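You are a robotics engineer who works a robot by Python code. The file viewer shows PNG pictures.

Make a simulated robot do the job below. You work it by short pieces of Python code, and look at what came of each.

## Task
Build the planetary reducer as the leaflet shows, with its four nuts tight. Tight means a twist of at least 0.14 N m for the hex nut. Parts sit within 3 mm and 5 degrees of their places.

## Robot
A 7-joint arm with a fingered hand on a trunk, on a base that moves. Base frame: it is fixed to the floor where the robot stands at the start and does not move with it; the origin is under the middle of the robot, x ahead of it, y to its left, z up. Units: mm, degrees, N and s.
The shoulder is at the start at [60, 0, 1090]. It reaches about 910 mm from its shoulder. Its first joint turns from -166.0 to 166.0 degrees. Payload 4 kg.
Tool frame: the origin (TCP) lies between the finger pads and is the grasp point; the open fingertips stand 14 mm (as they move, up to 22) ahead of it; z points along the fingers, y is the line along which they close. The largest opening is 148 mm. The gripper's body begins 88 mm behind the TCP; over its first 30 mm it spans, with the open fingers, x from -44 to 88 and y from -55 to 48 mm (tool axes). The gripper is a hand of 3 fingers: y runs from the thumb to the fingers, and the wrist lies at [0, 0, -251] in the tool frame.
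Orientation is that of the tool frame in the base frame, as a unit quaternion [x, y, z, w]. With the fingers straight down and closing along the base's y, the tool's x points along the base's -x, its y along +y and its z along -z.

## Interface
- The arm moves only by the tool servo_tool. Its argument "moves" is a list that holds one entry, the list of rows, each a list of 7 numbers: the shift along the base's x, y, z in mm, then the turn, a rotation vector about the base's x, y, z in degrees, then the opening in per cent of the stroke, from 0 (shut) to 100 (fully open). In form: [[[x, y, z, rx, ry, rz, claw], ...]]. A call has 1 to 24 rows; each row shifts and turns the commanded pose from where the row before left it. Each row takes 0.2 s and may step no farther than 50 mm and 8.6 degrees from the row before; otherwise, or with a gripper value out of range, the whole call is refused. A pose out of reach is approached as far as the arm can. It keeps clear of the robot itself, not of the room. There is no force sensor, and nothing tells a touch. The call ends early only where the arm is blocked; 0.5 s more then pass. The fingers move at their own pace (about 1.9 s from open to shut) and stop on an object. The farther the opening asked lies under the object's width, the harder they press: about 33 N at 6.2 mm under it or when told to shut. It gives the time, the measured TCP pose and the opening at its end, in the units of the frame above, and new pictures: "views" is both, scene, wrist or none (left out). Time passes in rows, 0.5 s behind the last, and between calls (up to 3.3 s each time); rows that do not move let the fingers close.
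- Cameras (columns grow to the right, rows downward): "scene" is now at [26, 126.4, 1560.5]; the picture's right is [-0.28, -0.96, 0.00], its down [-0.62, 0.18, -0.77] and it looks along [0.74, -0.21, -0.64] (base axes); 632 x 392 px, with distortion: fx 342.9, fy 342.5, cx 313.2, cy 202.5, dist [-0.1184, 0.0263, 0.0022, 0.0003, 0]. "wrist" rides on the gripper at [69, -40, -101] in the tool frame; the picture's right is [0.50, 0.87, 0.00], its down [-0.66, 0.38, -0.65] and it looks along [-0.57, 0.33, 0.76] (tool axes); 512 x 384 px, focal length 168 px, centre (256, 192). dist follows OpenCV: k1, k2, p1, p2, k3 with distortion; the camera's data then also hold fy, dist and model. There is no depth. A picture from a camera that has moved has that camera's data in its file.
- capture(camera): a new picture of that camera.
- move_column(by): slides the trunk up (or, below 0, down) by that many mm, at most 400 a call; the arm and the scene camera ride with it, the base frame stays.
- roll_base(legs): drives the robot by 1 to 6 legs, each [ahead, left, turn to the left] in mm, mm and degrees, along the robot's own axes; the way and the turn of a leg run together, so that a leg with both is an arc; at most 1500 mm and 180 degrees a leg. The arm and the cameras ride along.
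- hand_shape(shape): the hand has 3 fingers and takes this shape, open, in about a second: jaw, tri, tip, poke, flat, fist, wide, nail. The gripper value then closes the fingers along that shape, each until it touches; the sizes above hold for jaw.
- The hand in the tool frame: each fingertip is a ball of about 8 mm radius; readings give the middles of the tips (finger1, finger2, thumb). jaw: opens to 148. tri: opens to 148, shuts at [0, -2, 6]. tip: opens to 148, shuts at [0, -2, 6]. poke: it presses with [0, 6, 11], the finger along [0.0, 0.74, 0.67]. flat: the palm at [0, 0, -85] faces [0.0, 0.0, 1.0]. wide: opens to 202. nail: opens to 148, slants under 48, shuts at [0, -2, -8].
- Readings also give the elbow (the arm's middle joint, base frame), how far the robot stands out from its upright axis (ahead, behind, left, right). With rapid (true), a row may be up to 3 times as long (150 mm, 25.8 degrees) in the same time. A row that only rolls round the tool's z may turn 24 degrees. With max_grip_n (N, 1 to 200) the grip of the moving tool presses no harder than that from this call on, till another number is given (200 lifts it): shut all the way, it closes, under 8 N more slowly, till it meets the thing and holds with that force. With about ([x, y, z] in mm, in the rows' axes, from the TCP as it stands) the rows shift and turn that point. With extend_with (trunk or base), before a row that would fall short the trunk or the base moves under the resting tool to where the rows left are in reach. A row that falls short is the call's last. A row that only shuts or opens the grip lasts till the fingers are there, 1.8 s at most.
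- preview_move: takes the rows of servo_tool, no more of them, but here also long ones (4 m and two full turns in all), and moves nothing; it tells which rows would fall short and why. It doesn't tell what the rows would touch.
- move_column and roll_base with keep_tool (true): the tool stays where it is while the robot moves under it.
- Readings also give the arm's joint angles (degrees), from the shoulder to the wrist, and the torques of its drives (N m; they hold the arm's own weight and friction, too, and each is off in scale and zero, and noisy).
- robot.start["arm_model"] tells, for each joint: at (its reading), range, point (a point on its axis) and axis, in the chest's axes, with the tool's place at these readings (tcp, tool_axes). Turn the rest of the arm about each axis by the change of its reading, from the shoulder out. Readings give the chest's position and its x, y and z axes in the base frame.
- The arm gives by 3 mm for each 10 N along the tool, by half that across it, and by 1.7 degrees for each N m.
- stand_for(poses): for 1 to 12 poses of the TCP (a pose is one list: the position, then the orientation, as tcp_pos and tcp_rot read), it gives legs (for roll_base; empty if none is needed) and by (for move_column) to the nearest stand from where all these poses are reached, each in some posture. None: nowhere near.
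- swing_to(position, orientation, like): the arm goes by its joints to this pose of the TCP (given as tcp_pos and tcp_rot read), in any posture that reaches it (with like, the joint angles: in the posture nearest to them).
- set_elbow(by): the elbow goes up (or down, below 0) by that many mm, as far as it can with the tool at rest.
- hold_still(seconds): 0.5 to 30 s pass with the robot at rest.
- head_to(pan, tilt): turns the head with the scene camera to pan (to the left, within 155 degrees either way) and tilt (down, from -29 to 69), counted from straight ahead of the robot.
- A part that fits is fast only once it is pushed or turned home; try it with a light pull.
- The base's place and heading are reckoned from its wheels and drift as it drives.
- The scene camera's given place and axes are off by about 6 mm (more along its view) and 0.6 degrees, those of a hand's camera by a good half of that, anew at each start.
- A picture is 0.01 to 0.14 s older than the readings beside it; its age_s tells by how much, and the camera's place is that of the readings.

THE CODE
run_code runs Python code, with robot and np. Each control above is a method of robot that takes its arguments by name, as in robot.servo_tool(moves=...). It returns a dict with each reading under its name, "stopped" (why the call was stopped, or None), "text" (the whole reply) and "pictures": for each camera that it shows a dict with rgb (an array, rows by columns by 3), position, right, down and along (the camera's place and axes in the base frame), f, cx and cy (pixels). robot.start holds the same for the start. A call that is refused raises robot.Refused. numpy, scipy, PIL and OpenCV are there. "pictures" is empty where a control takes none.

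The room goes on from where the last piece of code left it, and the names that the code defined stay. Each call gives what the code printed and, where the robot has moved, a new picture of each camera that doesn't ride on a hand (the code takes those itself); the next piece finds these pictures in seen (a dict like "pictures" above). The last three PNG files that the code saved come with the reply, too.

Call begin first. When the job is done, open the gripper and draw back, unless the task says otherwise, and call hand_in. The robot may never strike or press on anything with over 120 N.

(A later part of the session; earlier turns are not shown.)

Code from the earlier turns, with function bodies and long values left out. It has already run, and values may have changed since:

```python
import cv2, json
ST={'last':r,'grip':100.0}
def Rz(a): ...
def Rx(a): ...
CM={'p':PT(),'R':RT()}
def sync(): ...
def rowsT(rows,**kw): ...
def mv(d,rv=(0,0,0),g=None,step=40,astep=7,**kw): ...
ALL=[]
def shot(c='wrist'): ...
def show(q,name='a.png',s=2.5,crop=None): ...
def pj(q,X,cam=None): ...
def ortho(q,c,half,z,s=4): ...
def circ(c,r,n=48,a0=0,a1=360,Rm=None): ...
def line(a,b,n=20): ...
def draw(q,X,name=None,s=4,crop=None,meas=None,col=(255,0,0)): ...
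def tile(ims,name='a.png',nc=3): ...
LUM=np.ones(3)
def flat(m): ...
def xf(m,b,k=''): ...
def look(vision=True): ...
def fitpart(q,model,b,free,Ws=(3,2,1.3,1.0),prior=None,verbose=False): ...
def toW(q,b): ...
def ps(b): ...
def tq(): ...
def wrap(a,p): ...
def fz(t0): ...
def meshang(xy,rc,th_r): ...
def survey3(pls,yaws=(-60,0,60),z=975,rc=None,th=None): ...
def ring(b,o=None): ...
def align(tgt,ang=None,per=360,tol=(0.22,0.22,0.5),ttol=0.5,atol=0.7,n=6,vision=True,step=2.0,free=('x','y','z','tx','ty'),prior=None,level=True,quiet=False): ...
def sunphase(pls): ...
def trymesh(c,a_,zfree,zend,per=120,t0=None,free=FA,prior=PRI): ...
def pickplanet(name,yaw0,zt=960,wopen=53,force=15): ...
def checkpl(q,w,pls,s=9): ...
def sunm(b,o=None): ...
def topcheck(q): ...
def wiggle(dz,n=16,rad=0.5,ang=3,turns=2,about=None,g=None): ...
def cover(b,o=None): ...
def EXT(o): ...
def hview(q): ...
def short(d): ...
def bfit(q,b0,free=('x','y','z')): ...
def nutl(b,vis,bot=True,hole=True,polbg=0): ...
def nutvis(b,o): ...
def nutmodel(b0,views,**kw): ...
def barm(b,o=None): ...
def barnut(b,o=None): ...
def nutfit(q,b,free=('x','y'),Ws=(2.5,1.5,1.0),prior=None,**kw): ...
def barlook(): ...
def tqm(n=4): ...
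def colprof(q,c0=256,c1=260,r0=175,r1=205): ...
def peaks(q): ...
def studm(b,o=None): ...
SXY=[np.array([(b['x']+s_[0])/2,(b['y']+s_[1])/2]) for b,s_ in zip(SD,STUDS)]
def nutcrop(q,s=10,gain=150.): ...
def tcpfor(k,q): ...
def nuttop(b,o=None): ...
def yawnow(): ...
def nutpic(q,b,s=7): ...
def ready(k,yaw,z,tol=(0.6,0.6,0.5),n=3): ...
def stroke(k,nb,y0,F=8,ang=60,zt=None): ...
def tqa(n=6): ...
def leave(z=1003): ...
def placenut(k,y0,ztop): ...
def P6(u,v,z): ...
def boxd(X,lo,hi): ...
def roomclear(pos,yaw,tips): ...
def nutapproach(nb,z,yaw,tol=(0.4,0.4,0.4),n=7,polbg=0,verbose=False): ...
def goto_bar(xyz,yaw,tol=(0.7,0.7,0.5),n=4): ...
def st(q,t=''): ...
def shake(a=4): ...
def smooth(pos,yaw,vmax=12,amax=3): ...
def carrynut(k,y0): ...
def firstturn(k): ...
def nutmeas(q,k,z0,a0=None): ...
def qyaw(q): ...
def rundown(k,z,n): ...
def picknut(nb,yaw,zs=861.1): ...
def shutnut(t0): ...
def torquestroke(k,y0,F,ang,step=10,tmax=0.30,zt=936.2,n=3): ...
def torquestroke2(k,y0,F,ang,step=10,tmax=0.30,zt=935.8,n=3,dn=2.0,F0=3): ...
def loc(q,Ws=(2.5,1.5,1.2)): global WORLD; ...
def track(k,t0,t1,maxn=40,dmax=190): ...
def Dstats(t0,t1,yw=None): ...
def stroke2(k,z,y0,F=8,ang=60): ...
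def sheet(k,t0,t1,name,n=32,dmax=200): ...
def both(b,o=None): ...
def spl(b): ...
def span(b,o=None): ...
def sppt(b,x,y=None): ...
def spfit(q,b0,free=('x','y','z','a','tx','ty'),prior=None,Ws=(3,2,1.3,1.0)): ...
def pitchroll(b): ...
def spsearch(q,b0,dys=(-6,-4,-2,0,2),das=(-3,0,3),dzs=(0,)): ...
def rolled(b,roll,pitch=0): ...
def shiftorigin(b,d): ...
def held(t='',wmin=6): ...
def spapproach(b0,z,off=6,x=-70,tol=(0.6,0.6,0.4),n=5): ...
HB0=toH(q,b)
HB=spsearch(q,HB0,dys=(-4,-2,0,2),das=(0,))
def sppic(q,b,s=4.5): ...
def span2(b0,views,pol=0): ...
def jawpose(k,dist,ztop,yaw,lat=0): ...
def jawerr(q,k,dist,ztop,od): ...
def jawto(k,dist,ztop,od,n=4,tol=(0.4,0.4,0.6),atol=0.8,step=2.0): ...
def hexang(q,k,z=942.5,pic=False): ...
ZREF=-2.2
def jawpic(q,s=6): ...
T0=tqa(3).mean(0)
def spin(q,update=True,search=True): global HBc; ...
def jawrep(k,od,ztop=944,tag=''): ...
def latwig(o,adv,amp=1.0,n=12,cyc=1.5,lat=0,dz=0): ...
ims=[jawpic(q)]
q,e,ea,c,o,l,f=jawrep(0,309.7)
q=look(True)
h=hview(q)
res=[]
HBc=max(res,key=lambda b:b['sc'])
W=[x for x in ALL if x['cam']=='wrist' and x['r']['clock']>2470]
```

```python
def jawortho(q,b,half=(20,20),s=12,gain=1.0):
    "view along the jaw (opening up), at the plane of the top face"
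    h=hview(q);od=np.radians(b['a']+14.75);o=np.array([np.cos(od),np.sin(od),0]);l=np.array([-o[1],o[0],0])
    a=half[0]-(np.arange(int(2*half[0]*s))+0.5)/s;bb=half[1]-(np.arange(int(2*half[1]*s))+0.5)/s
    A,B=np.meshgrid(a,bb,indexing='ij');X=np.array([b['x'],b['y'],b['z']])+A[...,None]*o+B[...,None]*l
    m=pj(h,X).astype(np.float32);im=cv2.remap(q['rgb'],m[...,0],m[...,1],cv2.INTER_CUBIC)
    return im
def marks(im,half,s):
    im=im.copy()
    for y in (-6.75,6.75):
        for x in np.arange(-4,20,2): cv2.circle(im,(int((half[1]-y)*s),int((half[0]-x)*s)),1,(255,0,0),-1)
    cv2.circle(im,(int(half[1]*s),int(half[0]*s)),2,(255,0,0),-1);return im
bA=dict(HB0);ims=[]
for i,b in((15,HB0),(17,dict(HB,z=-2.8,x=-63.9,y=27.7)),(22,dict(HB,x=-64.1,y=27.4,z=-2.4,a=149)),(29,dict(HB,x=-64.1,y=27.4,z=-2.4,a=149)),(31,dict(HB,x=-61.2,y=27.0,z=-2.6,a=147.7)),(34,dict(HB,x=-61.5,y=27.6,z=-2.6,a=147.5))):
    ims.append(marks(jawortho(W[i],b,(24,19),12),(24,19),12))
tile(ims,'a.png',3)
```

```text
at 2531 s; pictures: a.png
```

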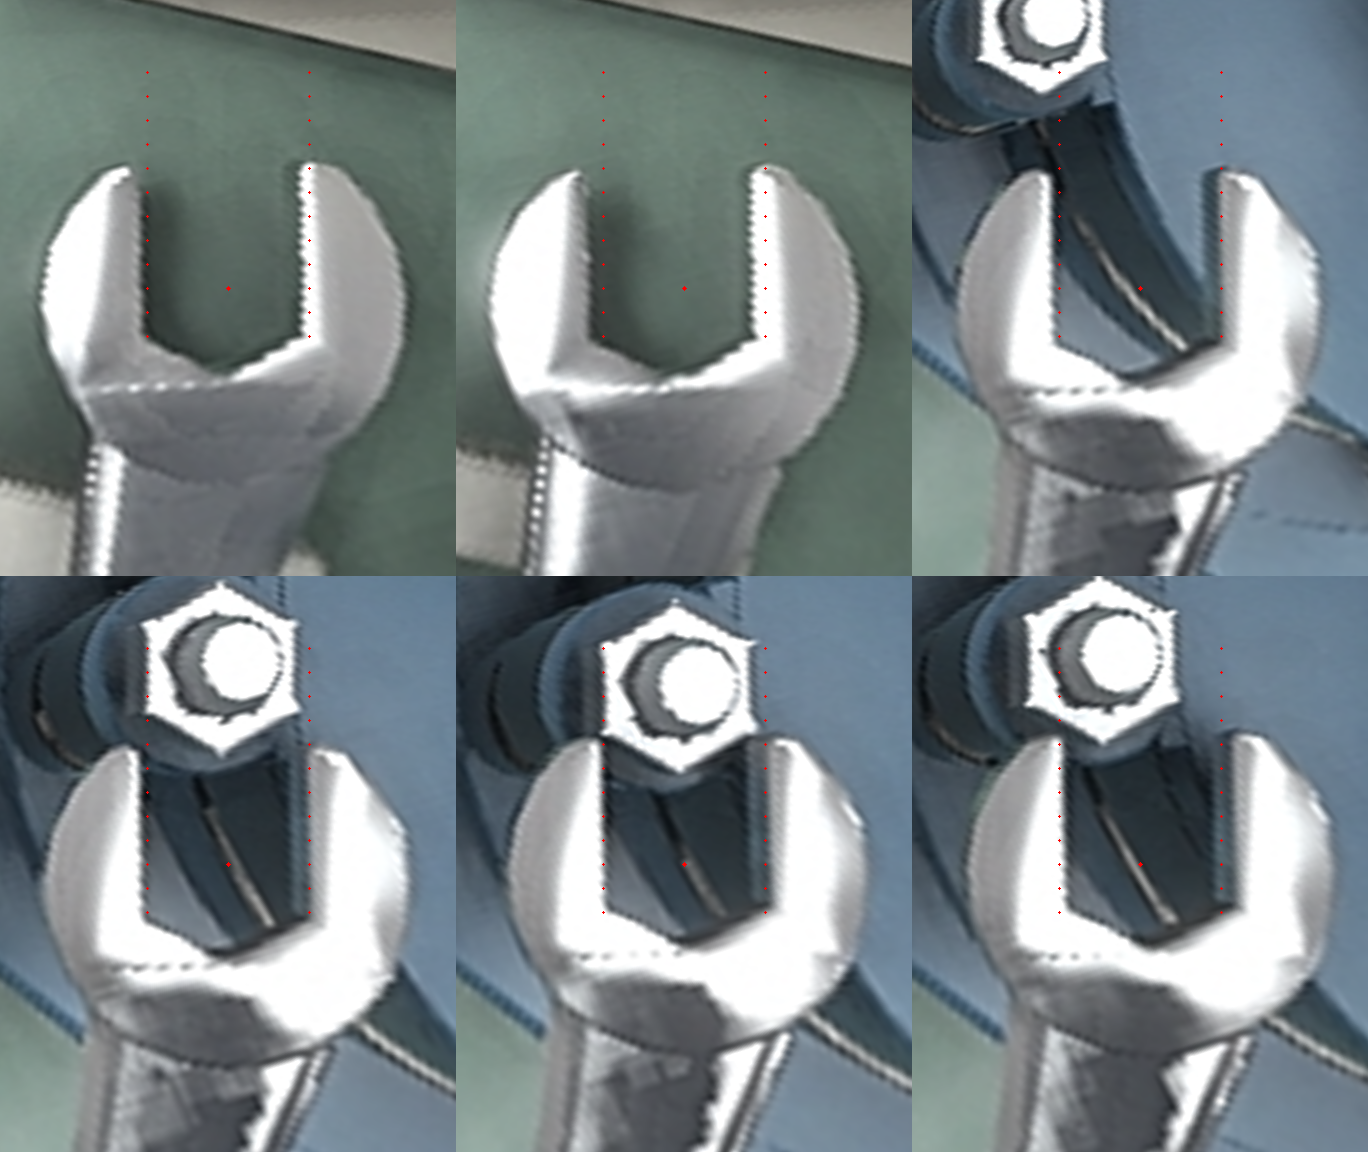

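```python
def spl3(b):
    Rj=Rz(14.75).as_matrix();P=lambda x,y:Rj@np.array([x,y,0.]);w=7.0;e=w/np.sqrt(3)
    out=[line(P(8,w),P(-e+0.6,w),14)+(-LUM,'j1'),
         line(P(-e-0.4+b['vo'],w-0.8),P(-2*e+0.7+b['vo'],1.2),8)+(-LUM,'v'),
         circ(P(b['lx'],b['ly']),15.0,16,14.75+40,14.75+118)+(-LUM,'h'),circ(P(b['rx'],b['ry']),15.0,18,14.75-125,14.75-40)+(-LUM,'h')]
    out+=[circ([-b['L'],b['sy'],b['zr']],b['rr'],18,50,310)+(-LUM,'r'),circ([-b['L'],b['sy'],b['zr']],b['ri'],16)+(LUM,'ri')]
    return out
def span3(b,o=None): return xf(spl3(b),b)
b=dict(x=-64.1,y=27.4,z=-2.4,a=149.,tx=0.,ty=0.,vo=0.,lx=-1.6,ly=0.,rx=-1.6,ry=0.,L=151.1,sy=-2.47,zr=3.47,rr=10.27,ri=7.19)
h=hview(W[29]);b=fitpart(h,span3,b,['x','y','lx','ly','rx','ry','L','sy','rr','ri'],Ws=(2.5,1.7,1.3,1.0),prior={'L':1,'sy':1});print({k:round(float(v),2) for k,v in b.items()})
S3=dict(b)
def spin3(q,b0,grid=((0,0),(-1.5,0),(1.5,0),(-3,0),(0,1.2),(0,-1.2),(-1.5,1.2),(-1.5,-1.2))):
    h=hview(q);best=None;c_,s_=np.cos(np.radians(b0['a'])),np.sin(np.radians(b0['a']))
    for s,t in grid:
        b=dict(b0);b['x']+=s*c_-t*s_;b['y']+=s*s_+t*c_;b['a']+=np.degrees(t/70)
        b=fitpart(h,span3,b,['x','y','a'],Ws=(2.2,1.5,1.0))
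        r,w,_=h['_r'];b['sc']=(w/(1+(r/0.4)**2)).sum()
        if best is None or b['sc']>best['sc']: best=b
    return best
ims=[];b=S3
for i in (17,20,22,29,30,31,33,34):
    b=spin3(W[i],b);print(i,ps(b),round(b['sc'],1));ims.append(marks(jawortho(W[i],b,(24,19),10),(24,19),10))
tile(ims,'a.png',4)
tile([draw(hview(W[34]),flat(span3(b))[0],None,s=4.5,crop=(170,30,370,260))],'b.png',1)
```

```text
{'x': -63.96, 'y': 27.97, 'z': -2.4, 'a': 149.0, 'tx': 0.0, 'ty': 0.0, 'vo': 0.0, 'lx': -2.03, 'ly': 0.76, 'rx': -2.67, 'ry': 0.63, 'L': 151.34, 'sy': -1.43, 'zr': 3.47, 'rr': 10.17, 'ri': 6.85}
17 xyz -64.33 27.71 -2.40 tilt 0.00 0.00 a 149.01 38.4
20 xyz -64.87 26.44 -2.40 tilt 0.00 0.00 a 150.24 56.0
22 xyz -63.94 27.94 -2.40 tilt 0.00 0.00 a 149.01 48.9
29 xyz -63.96 27.97 -2.40 tilt 0.00 0.00 a 148.96 50.4
30 xyz -62.69 28.68 -2.40 tilt 0.00 0.00 a 148.22 50.1
31 xyz -61.77 28.33 -2.40 tilt 0.00 0.00 a 147.71 40.3
33 xyz -61.68 27.86 -2.40 tilt 0.00 0.00 a 147.96 37.7
34 xyz -62.01 29.35 -2.40 tilt 0.00 0.00 a 147.32 40.0
at 2531 s; pictures: a.png, b.png
```

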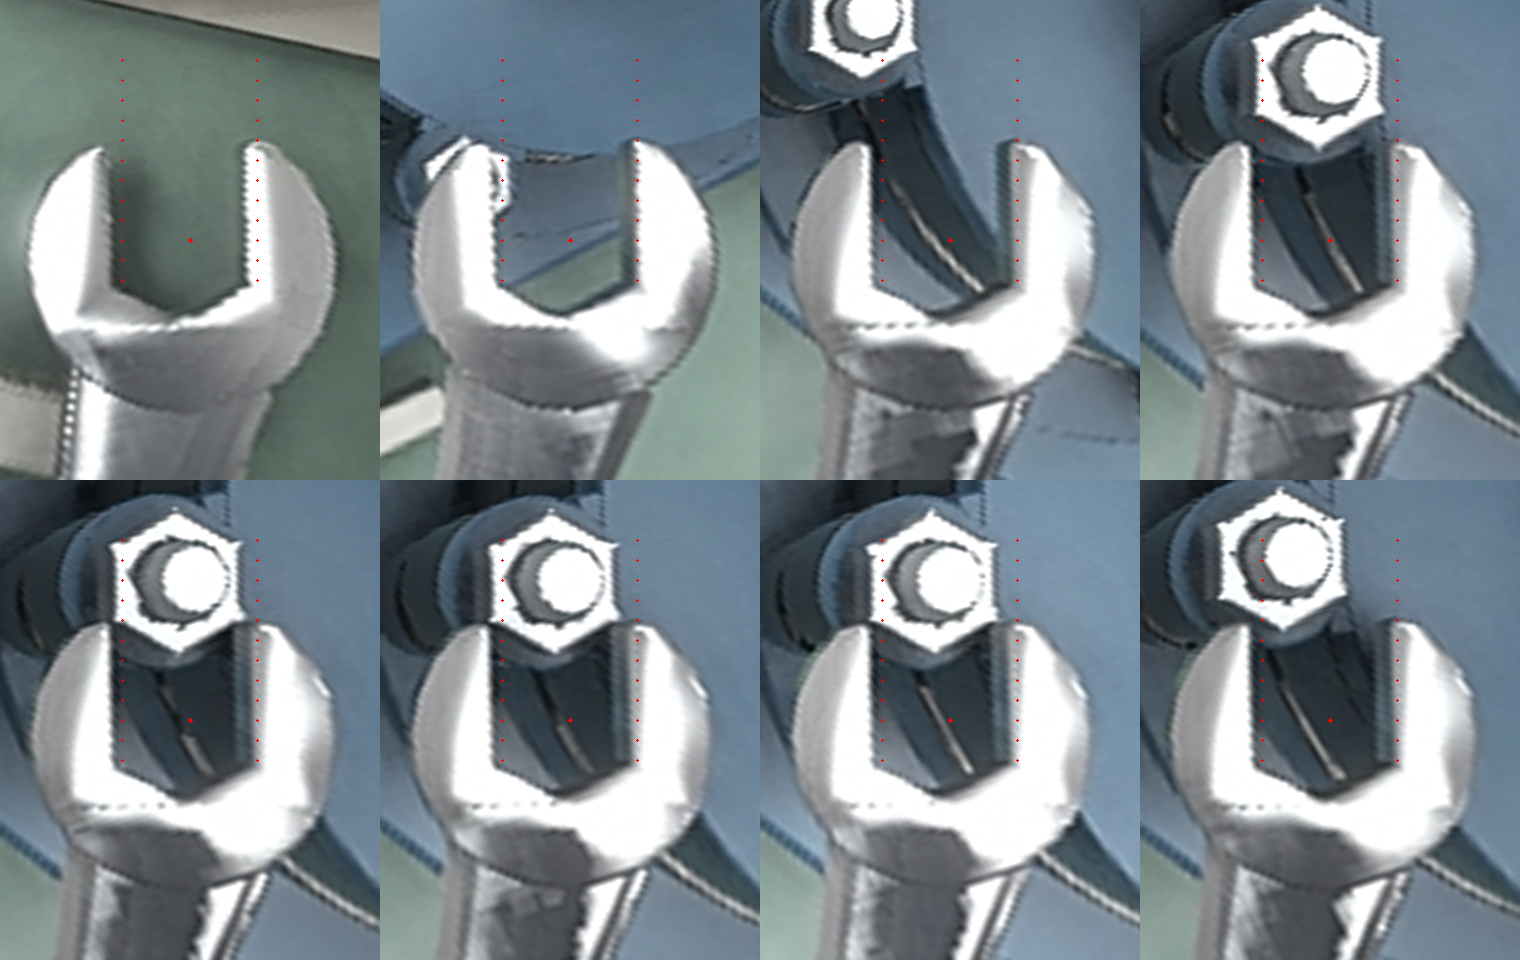

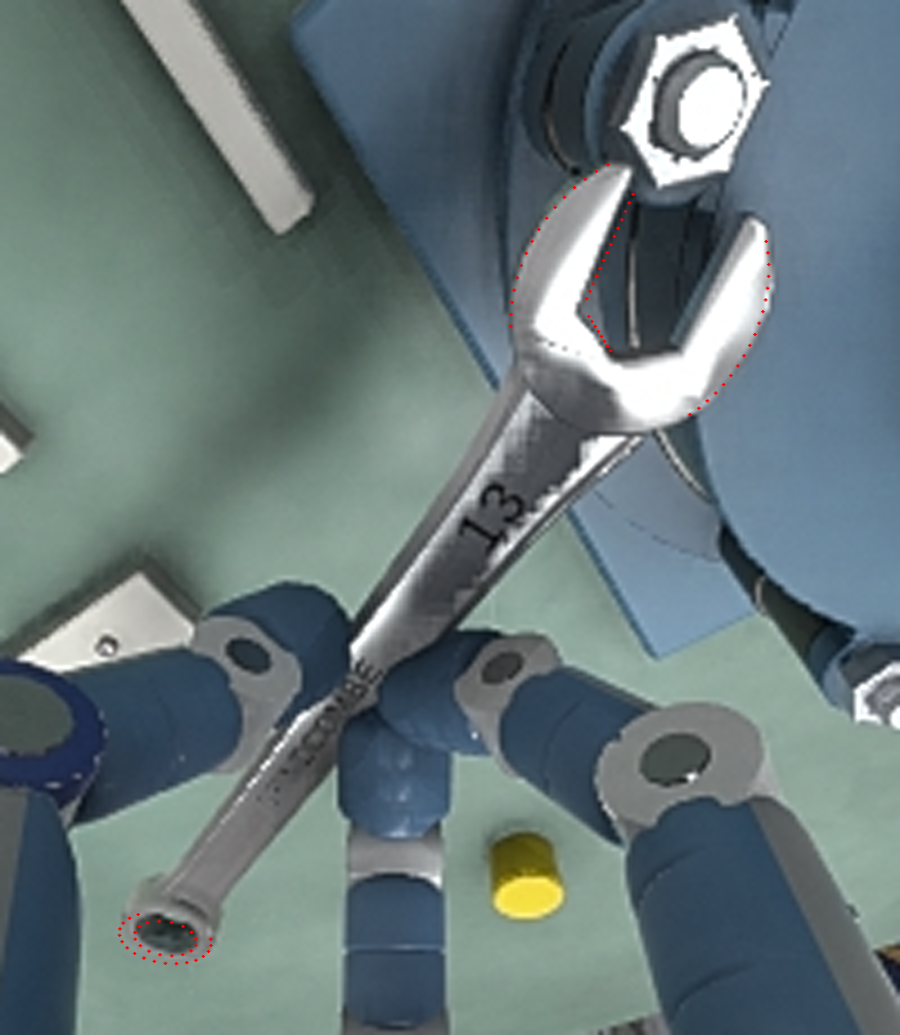

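```python
H3=dict(b)
def spin(q,update=True):
    global H3,HBc
    b=spin3(q,H3)
    if update: H3=b;HBc=b
    b['ja']=14.75
    return b
def jawpic(q,s=10): return marks(jawortho(q,H3,(24,19),s),(24,19),s)
for i in (29,30,31,33,34):
    e,ea,c,o,hb=jawerr(W[i],0,0,944,309.8);print(i,'along %.2f lat %.2f z %.2f a %.2f'%(e@o,e@[-o[1],o[0],0],e[2],ea))
```

```text
29 along 16.50 lat 0.83 z 0.21 a -0.03
30 along 13.55 lat 0.87 z 1.08 a 0.76
31 along 13.80 lat 0.76 z -0.50 a 1.07
33 along 13.79 lat 0.84 z -0.49 a 0.81
34 along 16.33 lat 3.74 z -0.56 a 1.66
at 2531 s; pictures: none, as the robot has not moved
```

```python
LAT0=0.8
def jawerr(q,k,dist,ztop,od):
    hb=spin(q);w=toW(q,hb);o=np.array([np.cos(np.radians(od)),np.sin(np.radians(od)),0]);l=np.array([-o[1],o[0],0])
    c=np.array([w['x'],w['y'],w['z']])+LAT0*l;e=np.array([*SXY[k],ztop])-dist*o-c
    ea=wrap(od-(w['a']+14.75),360)
    return e,ea,c,o,hb
q,hb=jawto(0,16,944.3,309.9,n=2,tol=(0.7,0.7,0.8))
T0=tq();ims=[jawpic(q)]
e,ea,c,o,hb=jawerr(q,0,0,944.3,309.9);l=np.array([-o[1],o[0],0])
def creepin(o,a0,a1,lat,dz,amp=1.2,cyc=4,n=23):
    l=np.array([-o[1],o[0],0]);t_=np.linspace(0,1,n+1)
    X=(a0+(a1-a0)*t_)[:,None]*o+(lat+amp*np.sin(2*np.pi*cyc*t_))[:,None]*l+dz*np.array([0,0,1])
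    X=np.vstack([np.zeros(3),X])
    return rowsT([list(d)+[0,0,0,ST['grip']] for d in np.diff(X,axis=0)])
creepin(o,e@o-14.6,e@o-12.7,e@l,e[2])
q,e,ea,c,o,l,f=jawrep(0,309.9,944.3);ims.append(jawpic(q))
tile(ims,'a.png',4)
```

```text
jaw 1 along 0.24 lat -0.50 z 0.33 a 0.09 | xyz -62.08 29.42 -2.40 tilt 0.00 0.00 a 147.22 t 2532.0
 along 11.43 lat 1.34 z 0.79 a 0.35 | xyz -62.88 30.64 -2.40 tilt 0.00 0.00 a 147.00 sc 19 F al -0.2 lat -1.4 z 1.6 Mz 0.08 w 10.7
at 2537 s; pictures: scene, a.png
```

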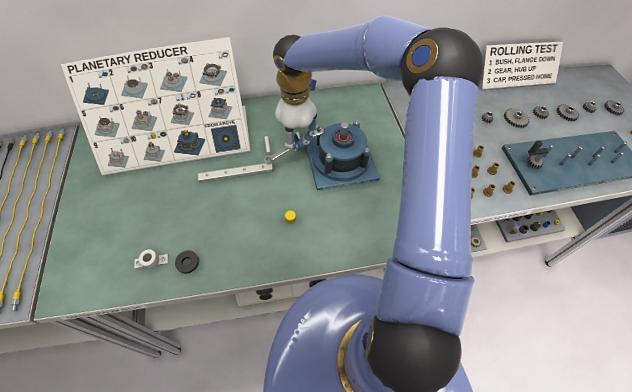

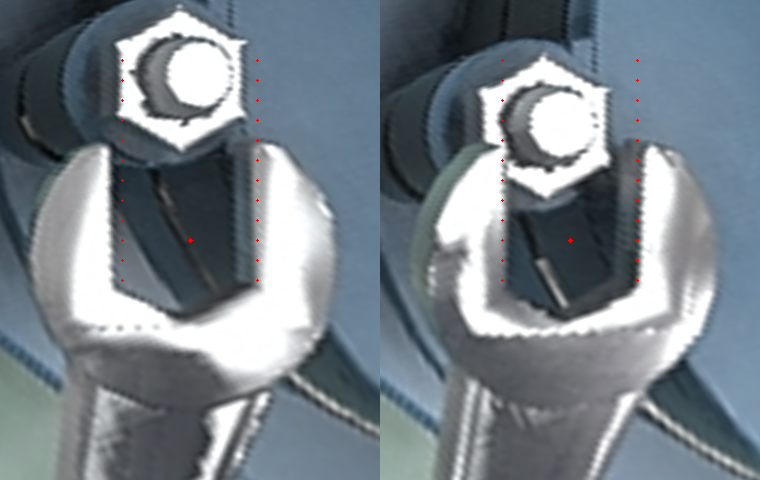

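```python
print(q['r']['fingertips']);show(q,'a.png',4,crop=(150,20,400,270))
s_=shot('scene');show(s_,'b.png',8,crop=(250,100,380,190))
```

```text
[[1.8, 3.1, 3.8], [-6.1, 3.0, 3.9], [-0.4, -8.9, 1.6]]
at 2537 s; pictures: a.png, b.png
```

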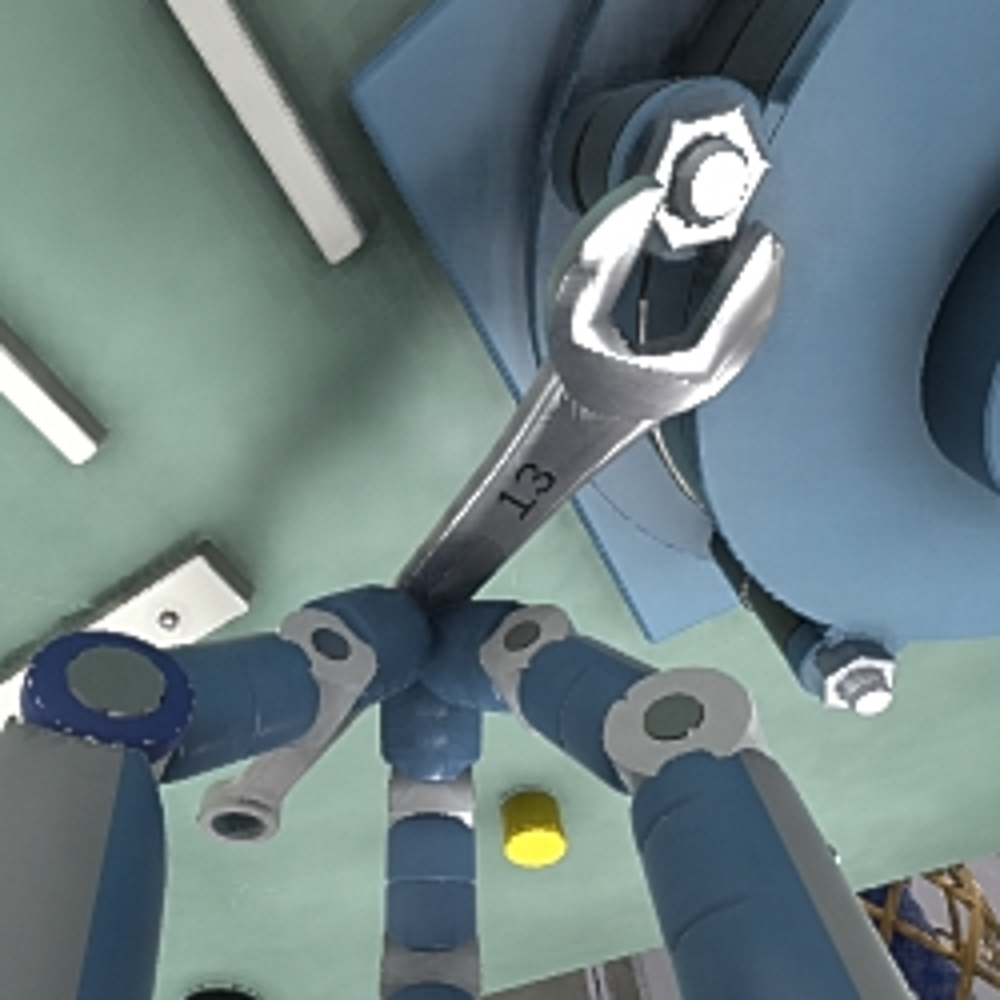

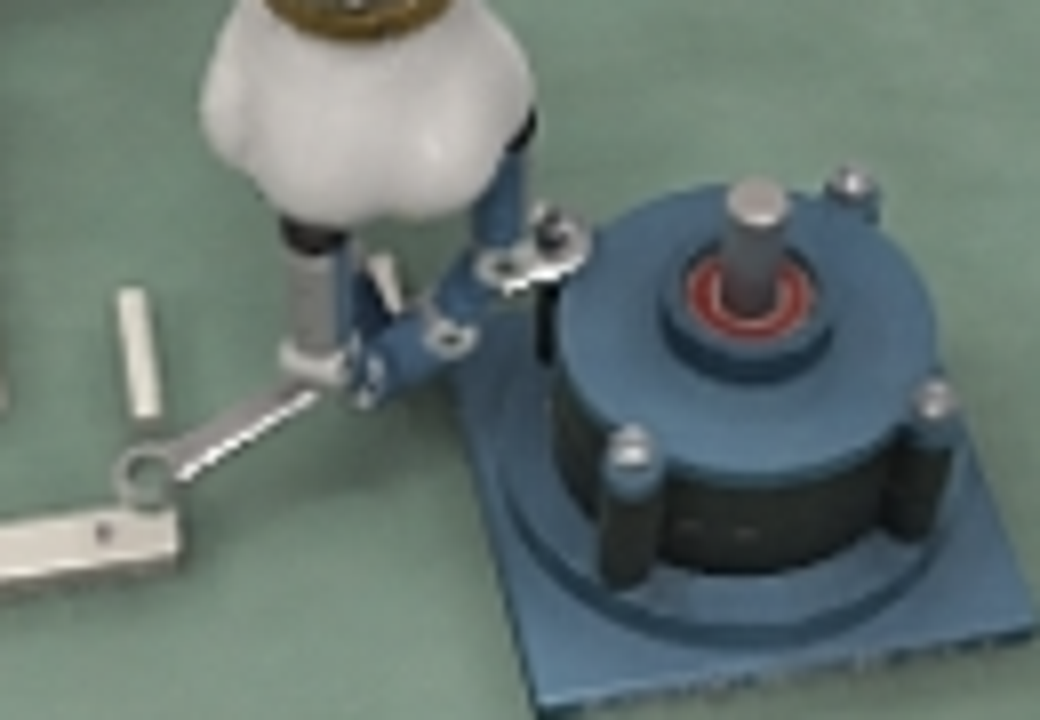

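```python
q2=shot();print(q2['r']['clock'],q2.get('age_s'));show(q2,'a.png',4,crop=(150,20,400,270))
print(np.abs(q2['rgb'].astype(int)-q['rgb']).mean());print(ST['last']['text'])
```

```text
2537.1 0.049
13.024115668402779
clock: 2537.1
tcp_pos: [839.0, -18.7, 945.8]
tcp_rot: [0.904, -0.428, 0.002, 0.001]
gripper_width: 10.7
shape: tri
fingertips: [[1.8, 3.1, 3.8], [-6.1, 3.0, 3.9], [-0.4, -8.9, 1.6]]
joint angles: [22.3, 54.0, 48.2, 85.5, -44.1, 60.6, -171.6]
joint torques: [-1.2, -15.99, 4.9, -4.13, 0.16, 0.21, 0.07]
elbow: [620.6, -217.0, 1332.0]
joints allow a turn about the tool's z of: [360.0, -10.0]
trunk travel left (down, up): [-590.0, 0.0]
robot x, y, heading: [276.6, -201.2, 11.3]
stands out: [683.0, 321.0, 325.0, 319.0]
chest position: [275.3, -200.9, 1154.4]
chest axes: [[0.9808, 0.1951, 0.0], [-0.1951, 0.9808, -0.0001], [0.0, 0.0001, 1.0]]
head pan, tilt: [-10.0, 58.0]
at 2537 s; pictures: a.png
```

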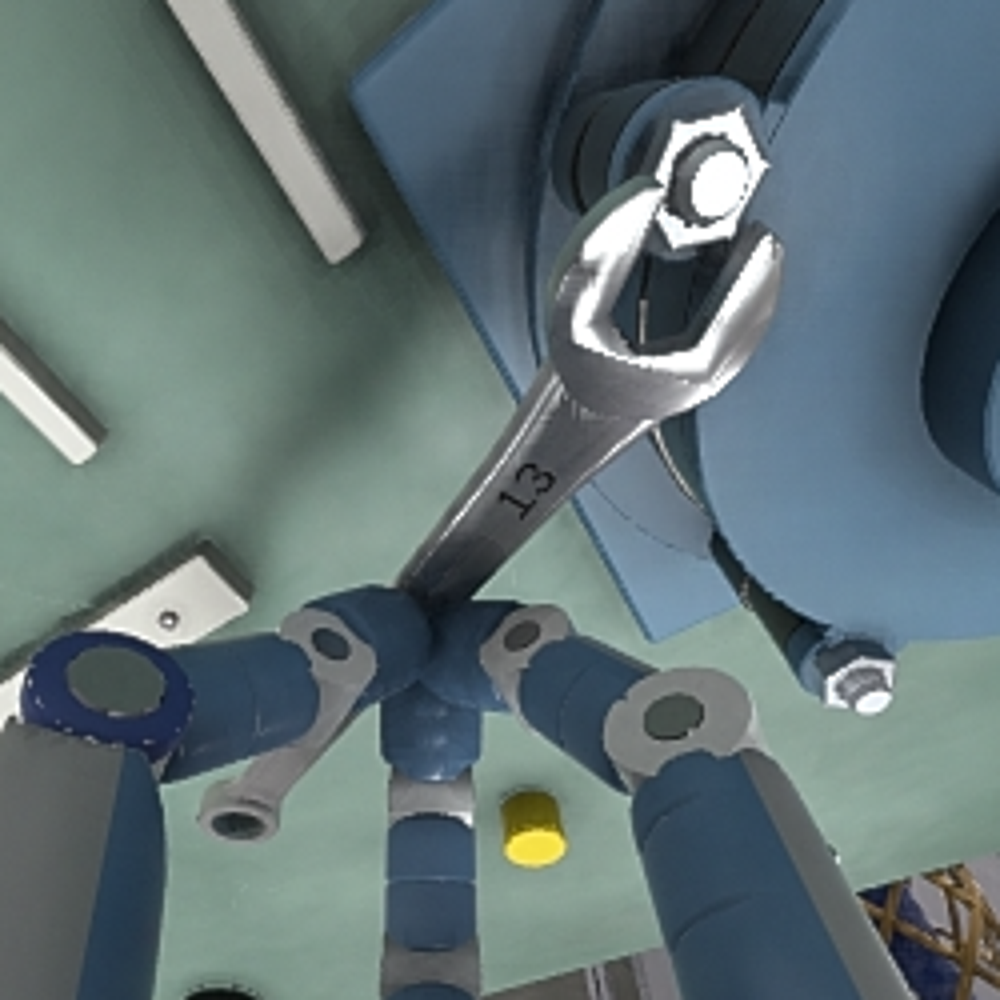

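```python
r=robot.capture(camera='scene');print({k:v for k,v in r.items() if k in('clock','gripper_width','fingertips')})
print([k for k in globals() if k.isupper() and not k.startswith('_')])
for k in ('BAR','BASE','B0','PL','SPHOME'):
    if k in globals(): print(k,globals()[k])
im=ortho(W[22],(850,-160),(150,150),855,s=3).copy()
for x in range(700,1001,50):
    for y in range(-300,-9,50):
        cv2.circle(im,(int((-10-y)*3),int((1000-x)*3)),2,(255,0,0),-1);cv2.putText(im,'%d,%d'%(x,y),(int((-10-y)*3)+3,int((1000-x)*3)-3),cv2.FONT_HERSHEY_SIMPLEX,0.4,(255,255,0),1)
tile([im],'a.png',1)
```

```text
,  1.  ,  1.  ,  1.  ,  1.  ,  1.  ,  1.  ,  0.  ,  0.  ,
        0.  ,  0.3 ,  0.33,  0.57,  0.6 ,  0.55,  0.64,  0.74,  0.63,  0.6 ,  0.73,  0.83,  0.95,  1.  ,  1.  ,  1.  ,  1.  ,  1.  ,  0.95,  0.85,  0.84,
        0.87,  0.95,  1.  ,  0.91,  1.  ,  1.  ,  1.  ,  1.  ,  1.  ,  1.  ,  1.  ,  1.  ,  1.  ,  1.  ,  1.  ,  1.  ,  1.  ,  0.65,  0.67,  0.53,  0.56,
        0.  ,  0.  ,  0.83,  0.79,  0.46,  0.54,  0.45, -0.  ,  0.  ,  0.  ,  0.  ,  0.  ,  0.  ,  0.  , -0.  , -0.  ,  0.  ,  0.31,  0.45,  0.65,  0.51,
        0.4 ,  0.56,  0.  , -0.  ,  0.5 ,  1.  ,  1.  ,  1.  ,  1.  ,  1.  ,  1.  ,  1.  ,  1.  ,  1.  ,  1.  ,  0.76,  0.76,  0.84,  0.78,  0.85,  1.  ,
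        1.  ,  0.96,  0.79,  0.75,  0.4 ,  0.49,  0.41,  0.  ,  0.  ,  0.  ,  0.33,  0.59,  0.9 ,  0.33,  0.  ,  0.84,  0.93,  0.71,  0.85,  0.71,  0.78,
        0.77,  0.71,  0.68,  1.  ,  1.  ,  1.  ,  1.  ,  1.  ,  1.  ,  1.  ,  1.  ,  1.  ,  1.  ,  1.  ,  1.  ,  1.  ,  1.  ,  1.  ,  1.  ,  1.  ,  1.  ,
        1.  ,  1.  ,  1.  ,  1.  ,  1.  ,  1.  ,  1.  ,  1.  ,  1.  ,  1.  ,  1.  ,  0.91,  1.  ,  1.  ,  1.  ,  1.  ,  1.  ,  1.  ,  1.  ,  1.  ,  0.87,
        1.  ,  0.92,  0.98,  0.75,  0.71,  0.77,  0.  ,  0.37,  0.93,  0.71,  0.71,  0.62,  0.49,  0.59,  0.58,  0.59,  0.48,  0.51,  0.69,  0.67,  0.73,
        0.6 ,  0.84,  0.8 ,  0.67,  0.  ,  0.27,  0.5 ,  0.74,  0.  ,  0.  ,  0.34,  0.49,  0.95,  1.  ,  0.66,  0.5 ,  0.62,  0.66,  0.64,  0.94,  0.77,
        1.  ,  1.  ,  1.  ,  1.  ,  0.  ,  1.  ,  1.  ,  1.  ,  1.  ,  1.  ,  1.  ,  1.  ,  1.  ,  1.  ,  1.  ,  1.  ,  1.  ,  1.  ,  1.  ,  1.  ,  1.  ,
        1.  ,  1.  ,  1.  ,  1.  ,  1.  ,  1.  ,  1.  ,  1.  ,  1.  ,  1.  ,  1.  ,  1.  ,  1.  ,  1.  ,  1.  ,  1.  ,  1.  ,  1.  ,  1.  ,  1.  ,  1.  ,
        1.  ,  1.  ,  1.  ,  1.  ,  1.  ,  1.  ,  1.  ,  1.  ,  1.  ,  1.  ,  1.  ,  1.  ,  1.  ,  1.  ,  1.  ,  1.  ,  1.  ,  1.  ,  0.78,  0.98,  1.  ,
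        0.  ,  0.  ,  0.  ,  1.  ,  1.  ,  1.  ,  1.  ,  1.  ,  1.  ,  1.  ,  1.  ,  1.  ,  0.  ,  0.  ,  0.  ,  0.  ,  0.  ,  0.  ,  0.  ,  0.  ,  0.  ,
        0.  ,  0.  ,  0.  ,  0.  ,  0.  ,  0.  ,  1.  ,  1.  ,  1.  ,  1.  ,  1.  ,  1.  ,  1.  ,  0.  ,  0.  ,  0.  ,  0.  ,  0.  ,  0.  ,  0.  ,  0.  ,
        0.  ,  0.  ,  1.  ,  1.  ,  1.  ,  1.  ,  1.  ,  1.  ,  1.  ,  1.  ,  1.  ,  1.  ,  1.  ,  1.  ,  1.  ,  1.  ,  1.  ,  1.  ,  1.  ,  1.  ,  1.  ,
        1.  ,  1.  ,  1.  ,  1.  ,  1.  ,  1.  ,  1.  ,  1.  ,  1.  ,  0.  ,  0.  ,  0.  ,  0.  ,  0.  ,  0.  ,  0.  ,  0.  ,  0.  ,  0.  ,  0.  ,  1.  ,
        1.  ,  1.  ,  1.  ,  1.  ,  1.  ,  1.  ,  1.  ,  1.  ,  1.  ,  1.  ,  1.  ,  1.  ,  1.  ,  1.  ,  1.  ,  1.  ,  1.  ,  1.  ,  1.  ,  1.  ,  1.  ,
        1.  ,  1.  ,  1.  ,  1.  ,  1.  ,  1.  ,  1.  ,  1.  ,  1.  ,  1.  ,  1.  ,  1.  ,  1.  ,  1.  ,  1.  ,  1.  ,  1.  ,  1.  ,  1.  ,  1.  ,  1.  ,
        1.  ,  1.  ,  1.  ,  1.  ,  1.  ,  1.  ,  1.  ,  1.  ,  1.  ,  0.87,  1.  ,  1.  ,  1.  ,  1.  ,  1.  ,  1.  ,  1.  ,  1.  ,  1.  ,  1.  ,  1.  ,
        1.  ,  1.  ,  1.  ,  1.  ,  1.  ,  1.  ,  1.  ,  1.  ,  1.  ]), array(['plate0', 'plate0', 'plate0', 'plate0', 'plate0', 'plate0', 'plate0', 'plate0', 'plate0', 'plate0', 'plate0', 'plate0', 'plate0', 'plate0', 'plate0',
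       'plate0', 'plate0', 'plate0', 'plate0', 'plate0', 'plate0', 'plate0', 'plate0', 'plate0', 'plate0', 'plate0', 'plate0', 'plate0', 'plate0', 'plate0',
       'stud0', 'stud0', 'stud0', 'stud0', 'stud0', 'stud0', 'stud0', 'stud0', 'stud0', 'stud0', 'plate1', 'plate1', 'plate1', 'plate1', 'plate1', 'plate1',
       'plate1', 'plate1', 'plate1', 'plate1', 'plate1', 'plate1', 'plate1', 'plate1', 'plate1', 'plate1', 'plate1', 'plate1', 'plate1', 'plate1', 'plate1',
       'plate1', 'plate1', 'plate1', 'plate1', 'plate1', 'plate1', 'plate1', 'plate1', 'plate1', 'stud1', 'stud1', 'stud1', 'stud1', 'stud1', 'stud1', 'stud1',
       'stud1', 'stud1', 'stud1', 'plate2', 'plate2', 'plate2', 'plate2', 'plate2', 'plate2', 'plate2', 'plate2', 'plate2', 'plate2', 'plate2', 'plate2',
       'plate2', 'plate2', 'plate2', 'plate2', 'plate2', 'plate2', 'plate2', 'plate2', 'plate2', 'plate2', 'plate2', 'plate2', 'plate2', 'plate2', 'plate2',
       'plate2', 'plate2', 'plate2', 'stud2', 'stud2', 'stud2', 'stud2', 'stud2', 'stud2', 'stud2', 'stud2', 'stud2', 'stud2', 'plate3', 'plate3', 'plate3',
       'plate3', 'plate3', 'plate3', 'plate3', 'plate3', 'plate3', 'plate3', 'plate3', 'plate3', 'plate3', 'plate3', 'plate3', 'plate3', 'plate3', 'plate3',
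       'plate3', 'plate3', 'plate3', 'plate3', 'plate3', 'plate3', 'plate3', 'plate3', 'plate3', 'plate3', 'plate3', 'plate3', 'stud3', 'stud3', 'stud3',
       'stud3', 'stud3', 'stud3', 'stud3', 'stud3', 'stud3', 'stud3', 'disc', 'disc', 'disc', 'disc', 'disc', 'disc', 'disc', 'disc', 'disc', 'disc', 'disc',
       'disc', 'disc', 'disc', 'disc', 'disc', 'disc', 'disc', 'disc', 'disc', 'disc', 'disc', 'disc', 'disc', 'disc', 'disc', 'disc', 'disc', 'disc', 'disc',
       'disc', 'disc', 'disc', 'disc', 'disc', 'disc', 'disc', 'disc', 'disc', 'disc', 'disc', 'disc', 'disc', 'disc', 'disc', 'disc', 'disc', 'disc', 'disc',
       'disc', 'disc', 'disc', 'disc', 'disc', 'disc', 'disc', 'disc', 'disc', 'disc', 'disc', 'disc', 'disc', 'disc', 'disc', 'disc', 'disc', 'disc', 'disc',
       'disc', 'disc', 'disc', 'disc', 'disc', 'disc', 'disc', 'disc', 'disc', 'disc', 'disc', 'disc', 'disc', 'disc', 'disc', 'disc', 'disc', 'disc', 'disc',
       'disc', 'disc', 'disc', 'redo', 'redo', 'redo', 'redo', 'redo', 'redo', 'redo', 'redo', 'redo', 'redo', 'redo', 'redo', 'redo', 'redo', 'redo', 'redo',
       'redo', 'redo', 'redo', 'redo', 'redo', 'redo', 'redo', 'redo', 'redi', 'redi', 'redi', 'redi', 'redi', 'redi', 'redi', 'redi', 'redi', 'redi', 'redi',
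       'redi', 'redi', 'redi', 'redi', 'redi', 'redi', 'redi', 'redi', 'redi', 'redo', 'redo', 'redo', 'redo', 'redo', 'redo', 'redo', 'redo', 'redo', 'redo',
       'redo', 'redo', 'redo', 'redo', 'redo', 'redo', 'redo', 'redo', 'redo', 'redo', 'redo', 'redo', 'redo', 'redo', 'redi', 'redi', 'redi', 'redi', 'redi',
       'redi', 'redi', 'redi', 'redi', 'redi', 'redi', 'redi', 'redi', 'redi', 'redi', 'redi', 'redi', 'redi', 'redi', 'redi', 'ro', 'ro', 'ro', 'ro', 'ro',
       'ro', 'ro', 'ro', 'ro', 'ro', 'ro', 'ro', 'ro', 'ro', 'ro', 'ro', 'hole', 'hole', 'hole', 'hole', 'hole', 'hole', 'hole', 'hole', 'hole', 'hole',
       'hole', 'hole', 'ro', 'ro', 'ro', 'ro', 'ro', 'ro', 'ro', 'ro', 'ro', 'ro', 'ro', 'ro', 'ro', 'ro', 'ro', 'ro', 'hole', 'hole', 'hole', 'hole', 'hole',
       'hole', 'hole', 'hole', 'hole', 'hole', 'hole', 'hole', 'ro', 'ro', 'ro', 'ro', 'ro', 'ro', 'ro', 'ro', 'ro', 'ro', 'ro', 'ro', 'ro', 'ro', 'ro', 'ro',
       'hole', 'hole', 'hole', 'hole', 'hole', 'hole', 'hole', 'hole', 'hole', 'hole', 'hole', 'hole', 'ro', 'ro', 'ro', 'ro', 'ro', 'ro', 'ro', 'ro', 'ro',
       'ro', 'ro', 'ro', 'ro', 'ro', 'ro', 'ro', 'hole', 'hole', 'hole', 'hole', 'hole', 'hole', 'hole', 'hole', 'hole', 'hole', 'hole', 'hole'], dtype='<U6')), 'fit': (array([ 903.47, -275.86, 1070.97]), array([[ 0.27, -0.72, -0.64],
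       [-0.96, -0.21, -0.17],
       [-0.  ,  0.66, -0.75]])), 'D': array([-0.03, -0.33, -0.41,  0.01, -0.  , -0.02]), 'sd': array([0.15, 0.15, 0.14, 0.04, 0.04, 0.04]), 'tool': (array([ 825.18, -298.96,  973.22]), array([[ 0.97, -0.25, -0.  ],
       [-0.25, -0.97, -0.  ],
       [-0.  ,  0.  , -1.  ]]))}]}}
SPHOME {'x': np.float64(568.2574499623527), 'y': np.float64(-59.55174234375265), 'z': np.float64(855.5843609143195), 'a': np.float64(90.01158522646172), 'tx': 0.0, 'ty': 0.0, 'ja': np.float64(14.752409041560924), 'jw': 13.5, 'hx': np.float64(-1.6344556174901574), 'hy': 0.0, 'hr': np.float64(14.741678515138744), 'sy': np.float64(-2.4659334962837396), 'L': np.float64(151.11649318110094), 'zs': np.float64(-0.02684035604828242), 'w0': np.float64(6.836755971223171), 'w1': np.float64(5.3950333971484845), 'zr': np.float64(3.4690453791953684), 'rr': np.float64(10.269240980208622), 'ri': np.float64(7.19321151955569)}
at 2537 s; pictures: a.png
```

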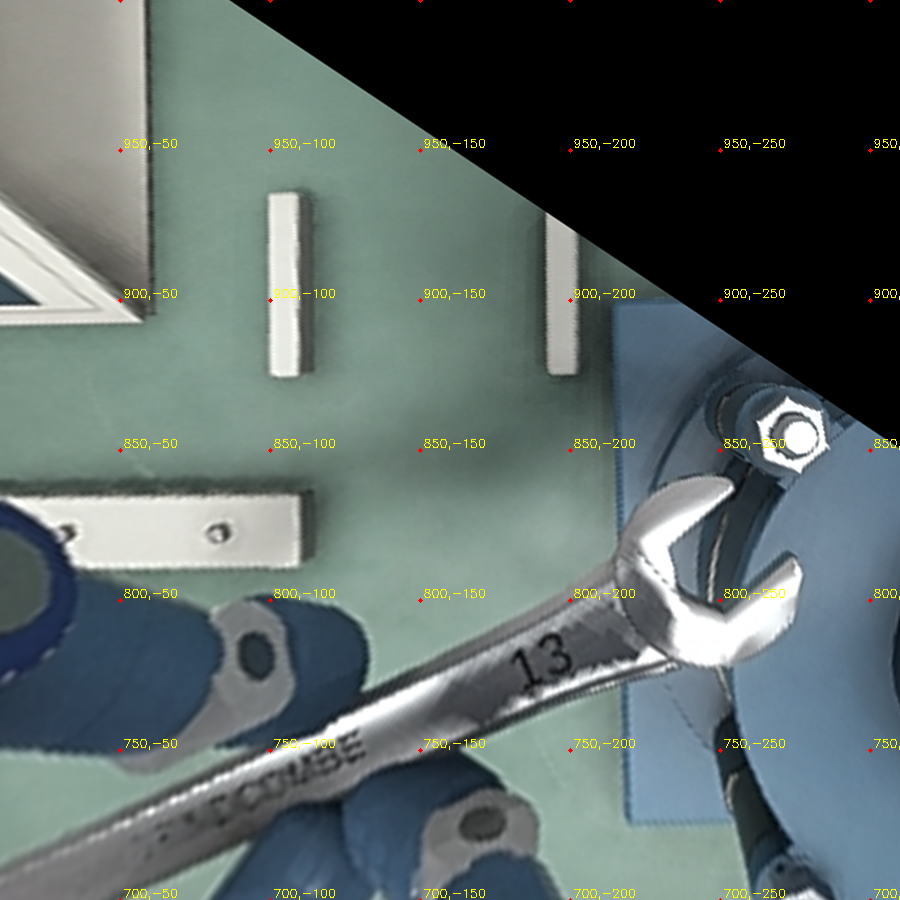

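```python
sync();p=CM['p'].copy()
def path(pts,vmax=6):
    "smooth ride through way points"
    P=np.vstack([CM['p']]+[np.array(x,float) for x in pts]);s=np.r_[0,np.cumsum(np.linalg.norm(np.diff(P,axis=0),axis=1))]
    n=int(max(4,np.ceil(s[-1]/vmax*1.5)));t=np.linspace(0,1,n+1);u=(3*t**2-2*t**3)*s[-1]
    X=np.stack([np.interp(u,s,P[:,i]) for i in range(3)],1)
    return rowsT([list(d)+[0,0,0,ST['grip']] for d in np.diff(X,axis=0)])
path([p+[-8,10,2],[806,-160,946],[800,-148,935],[800,-146,897]],vmax=7)
q=look(False);print(q['r']['fingertips'],q['r']['gripper_width']);show(q,'a.png',2)
```

```text
[[3.5, 2.8, 6.8], [-3.3, 2.9, 6.0], [0.2, -7.0, 5.7]] 0.0
at 2541 s; pictures: scene, a.png
```

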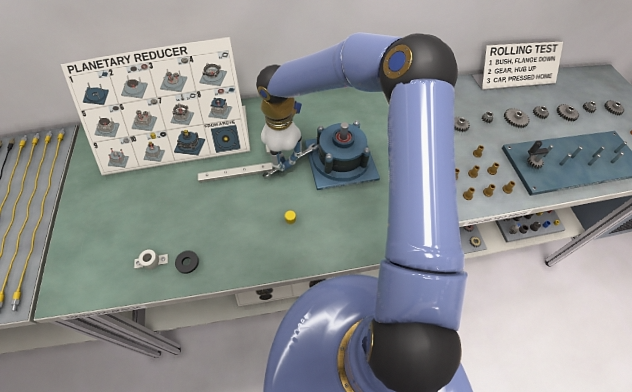

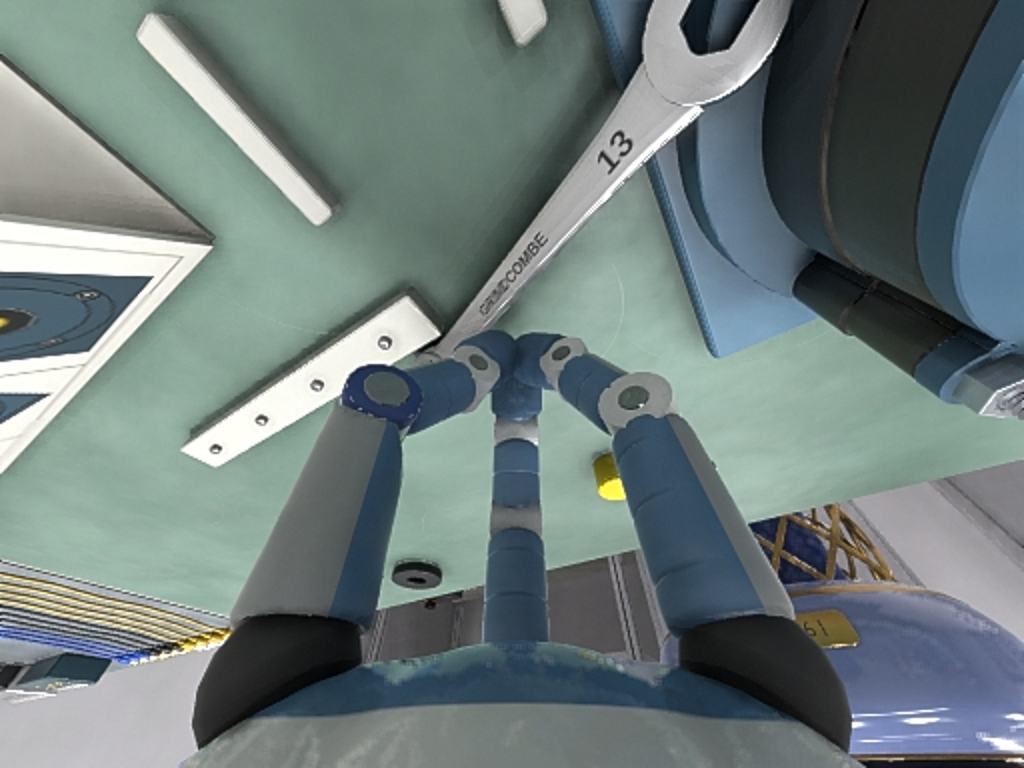

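```python
smooth([815,-150,960],147,vmax=15)
qa=look(True);print(qa.get('sd'))
smooth([820,-185,990],100,vmax=15)
qb=look(True);print(qb.get('sd'))
show(qa,'a.png',2);show(qb,'b.png',2);s_=shot('scene');show(s_,'c.png',8,crop=(240,100,380,200))
```

```text
[0.15 0.1  0.16 0.04 0.05 0.04]
[0.12 0.08 0.21 0.04 0.05 0.04]
at 2546 s; pictures: scene, a.png, b.png, c.png
```

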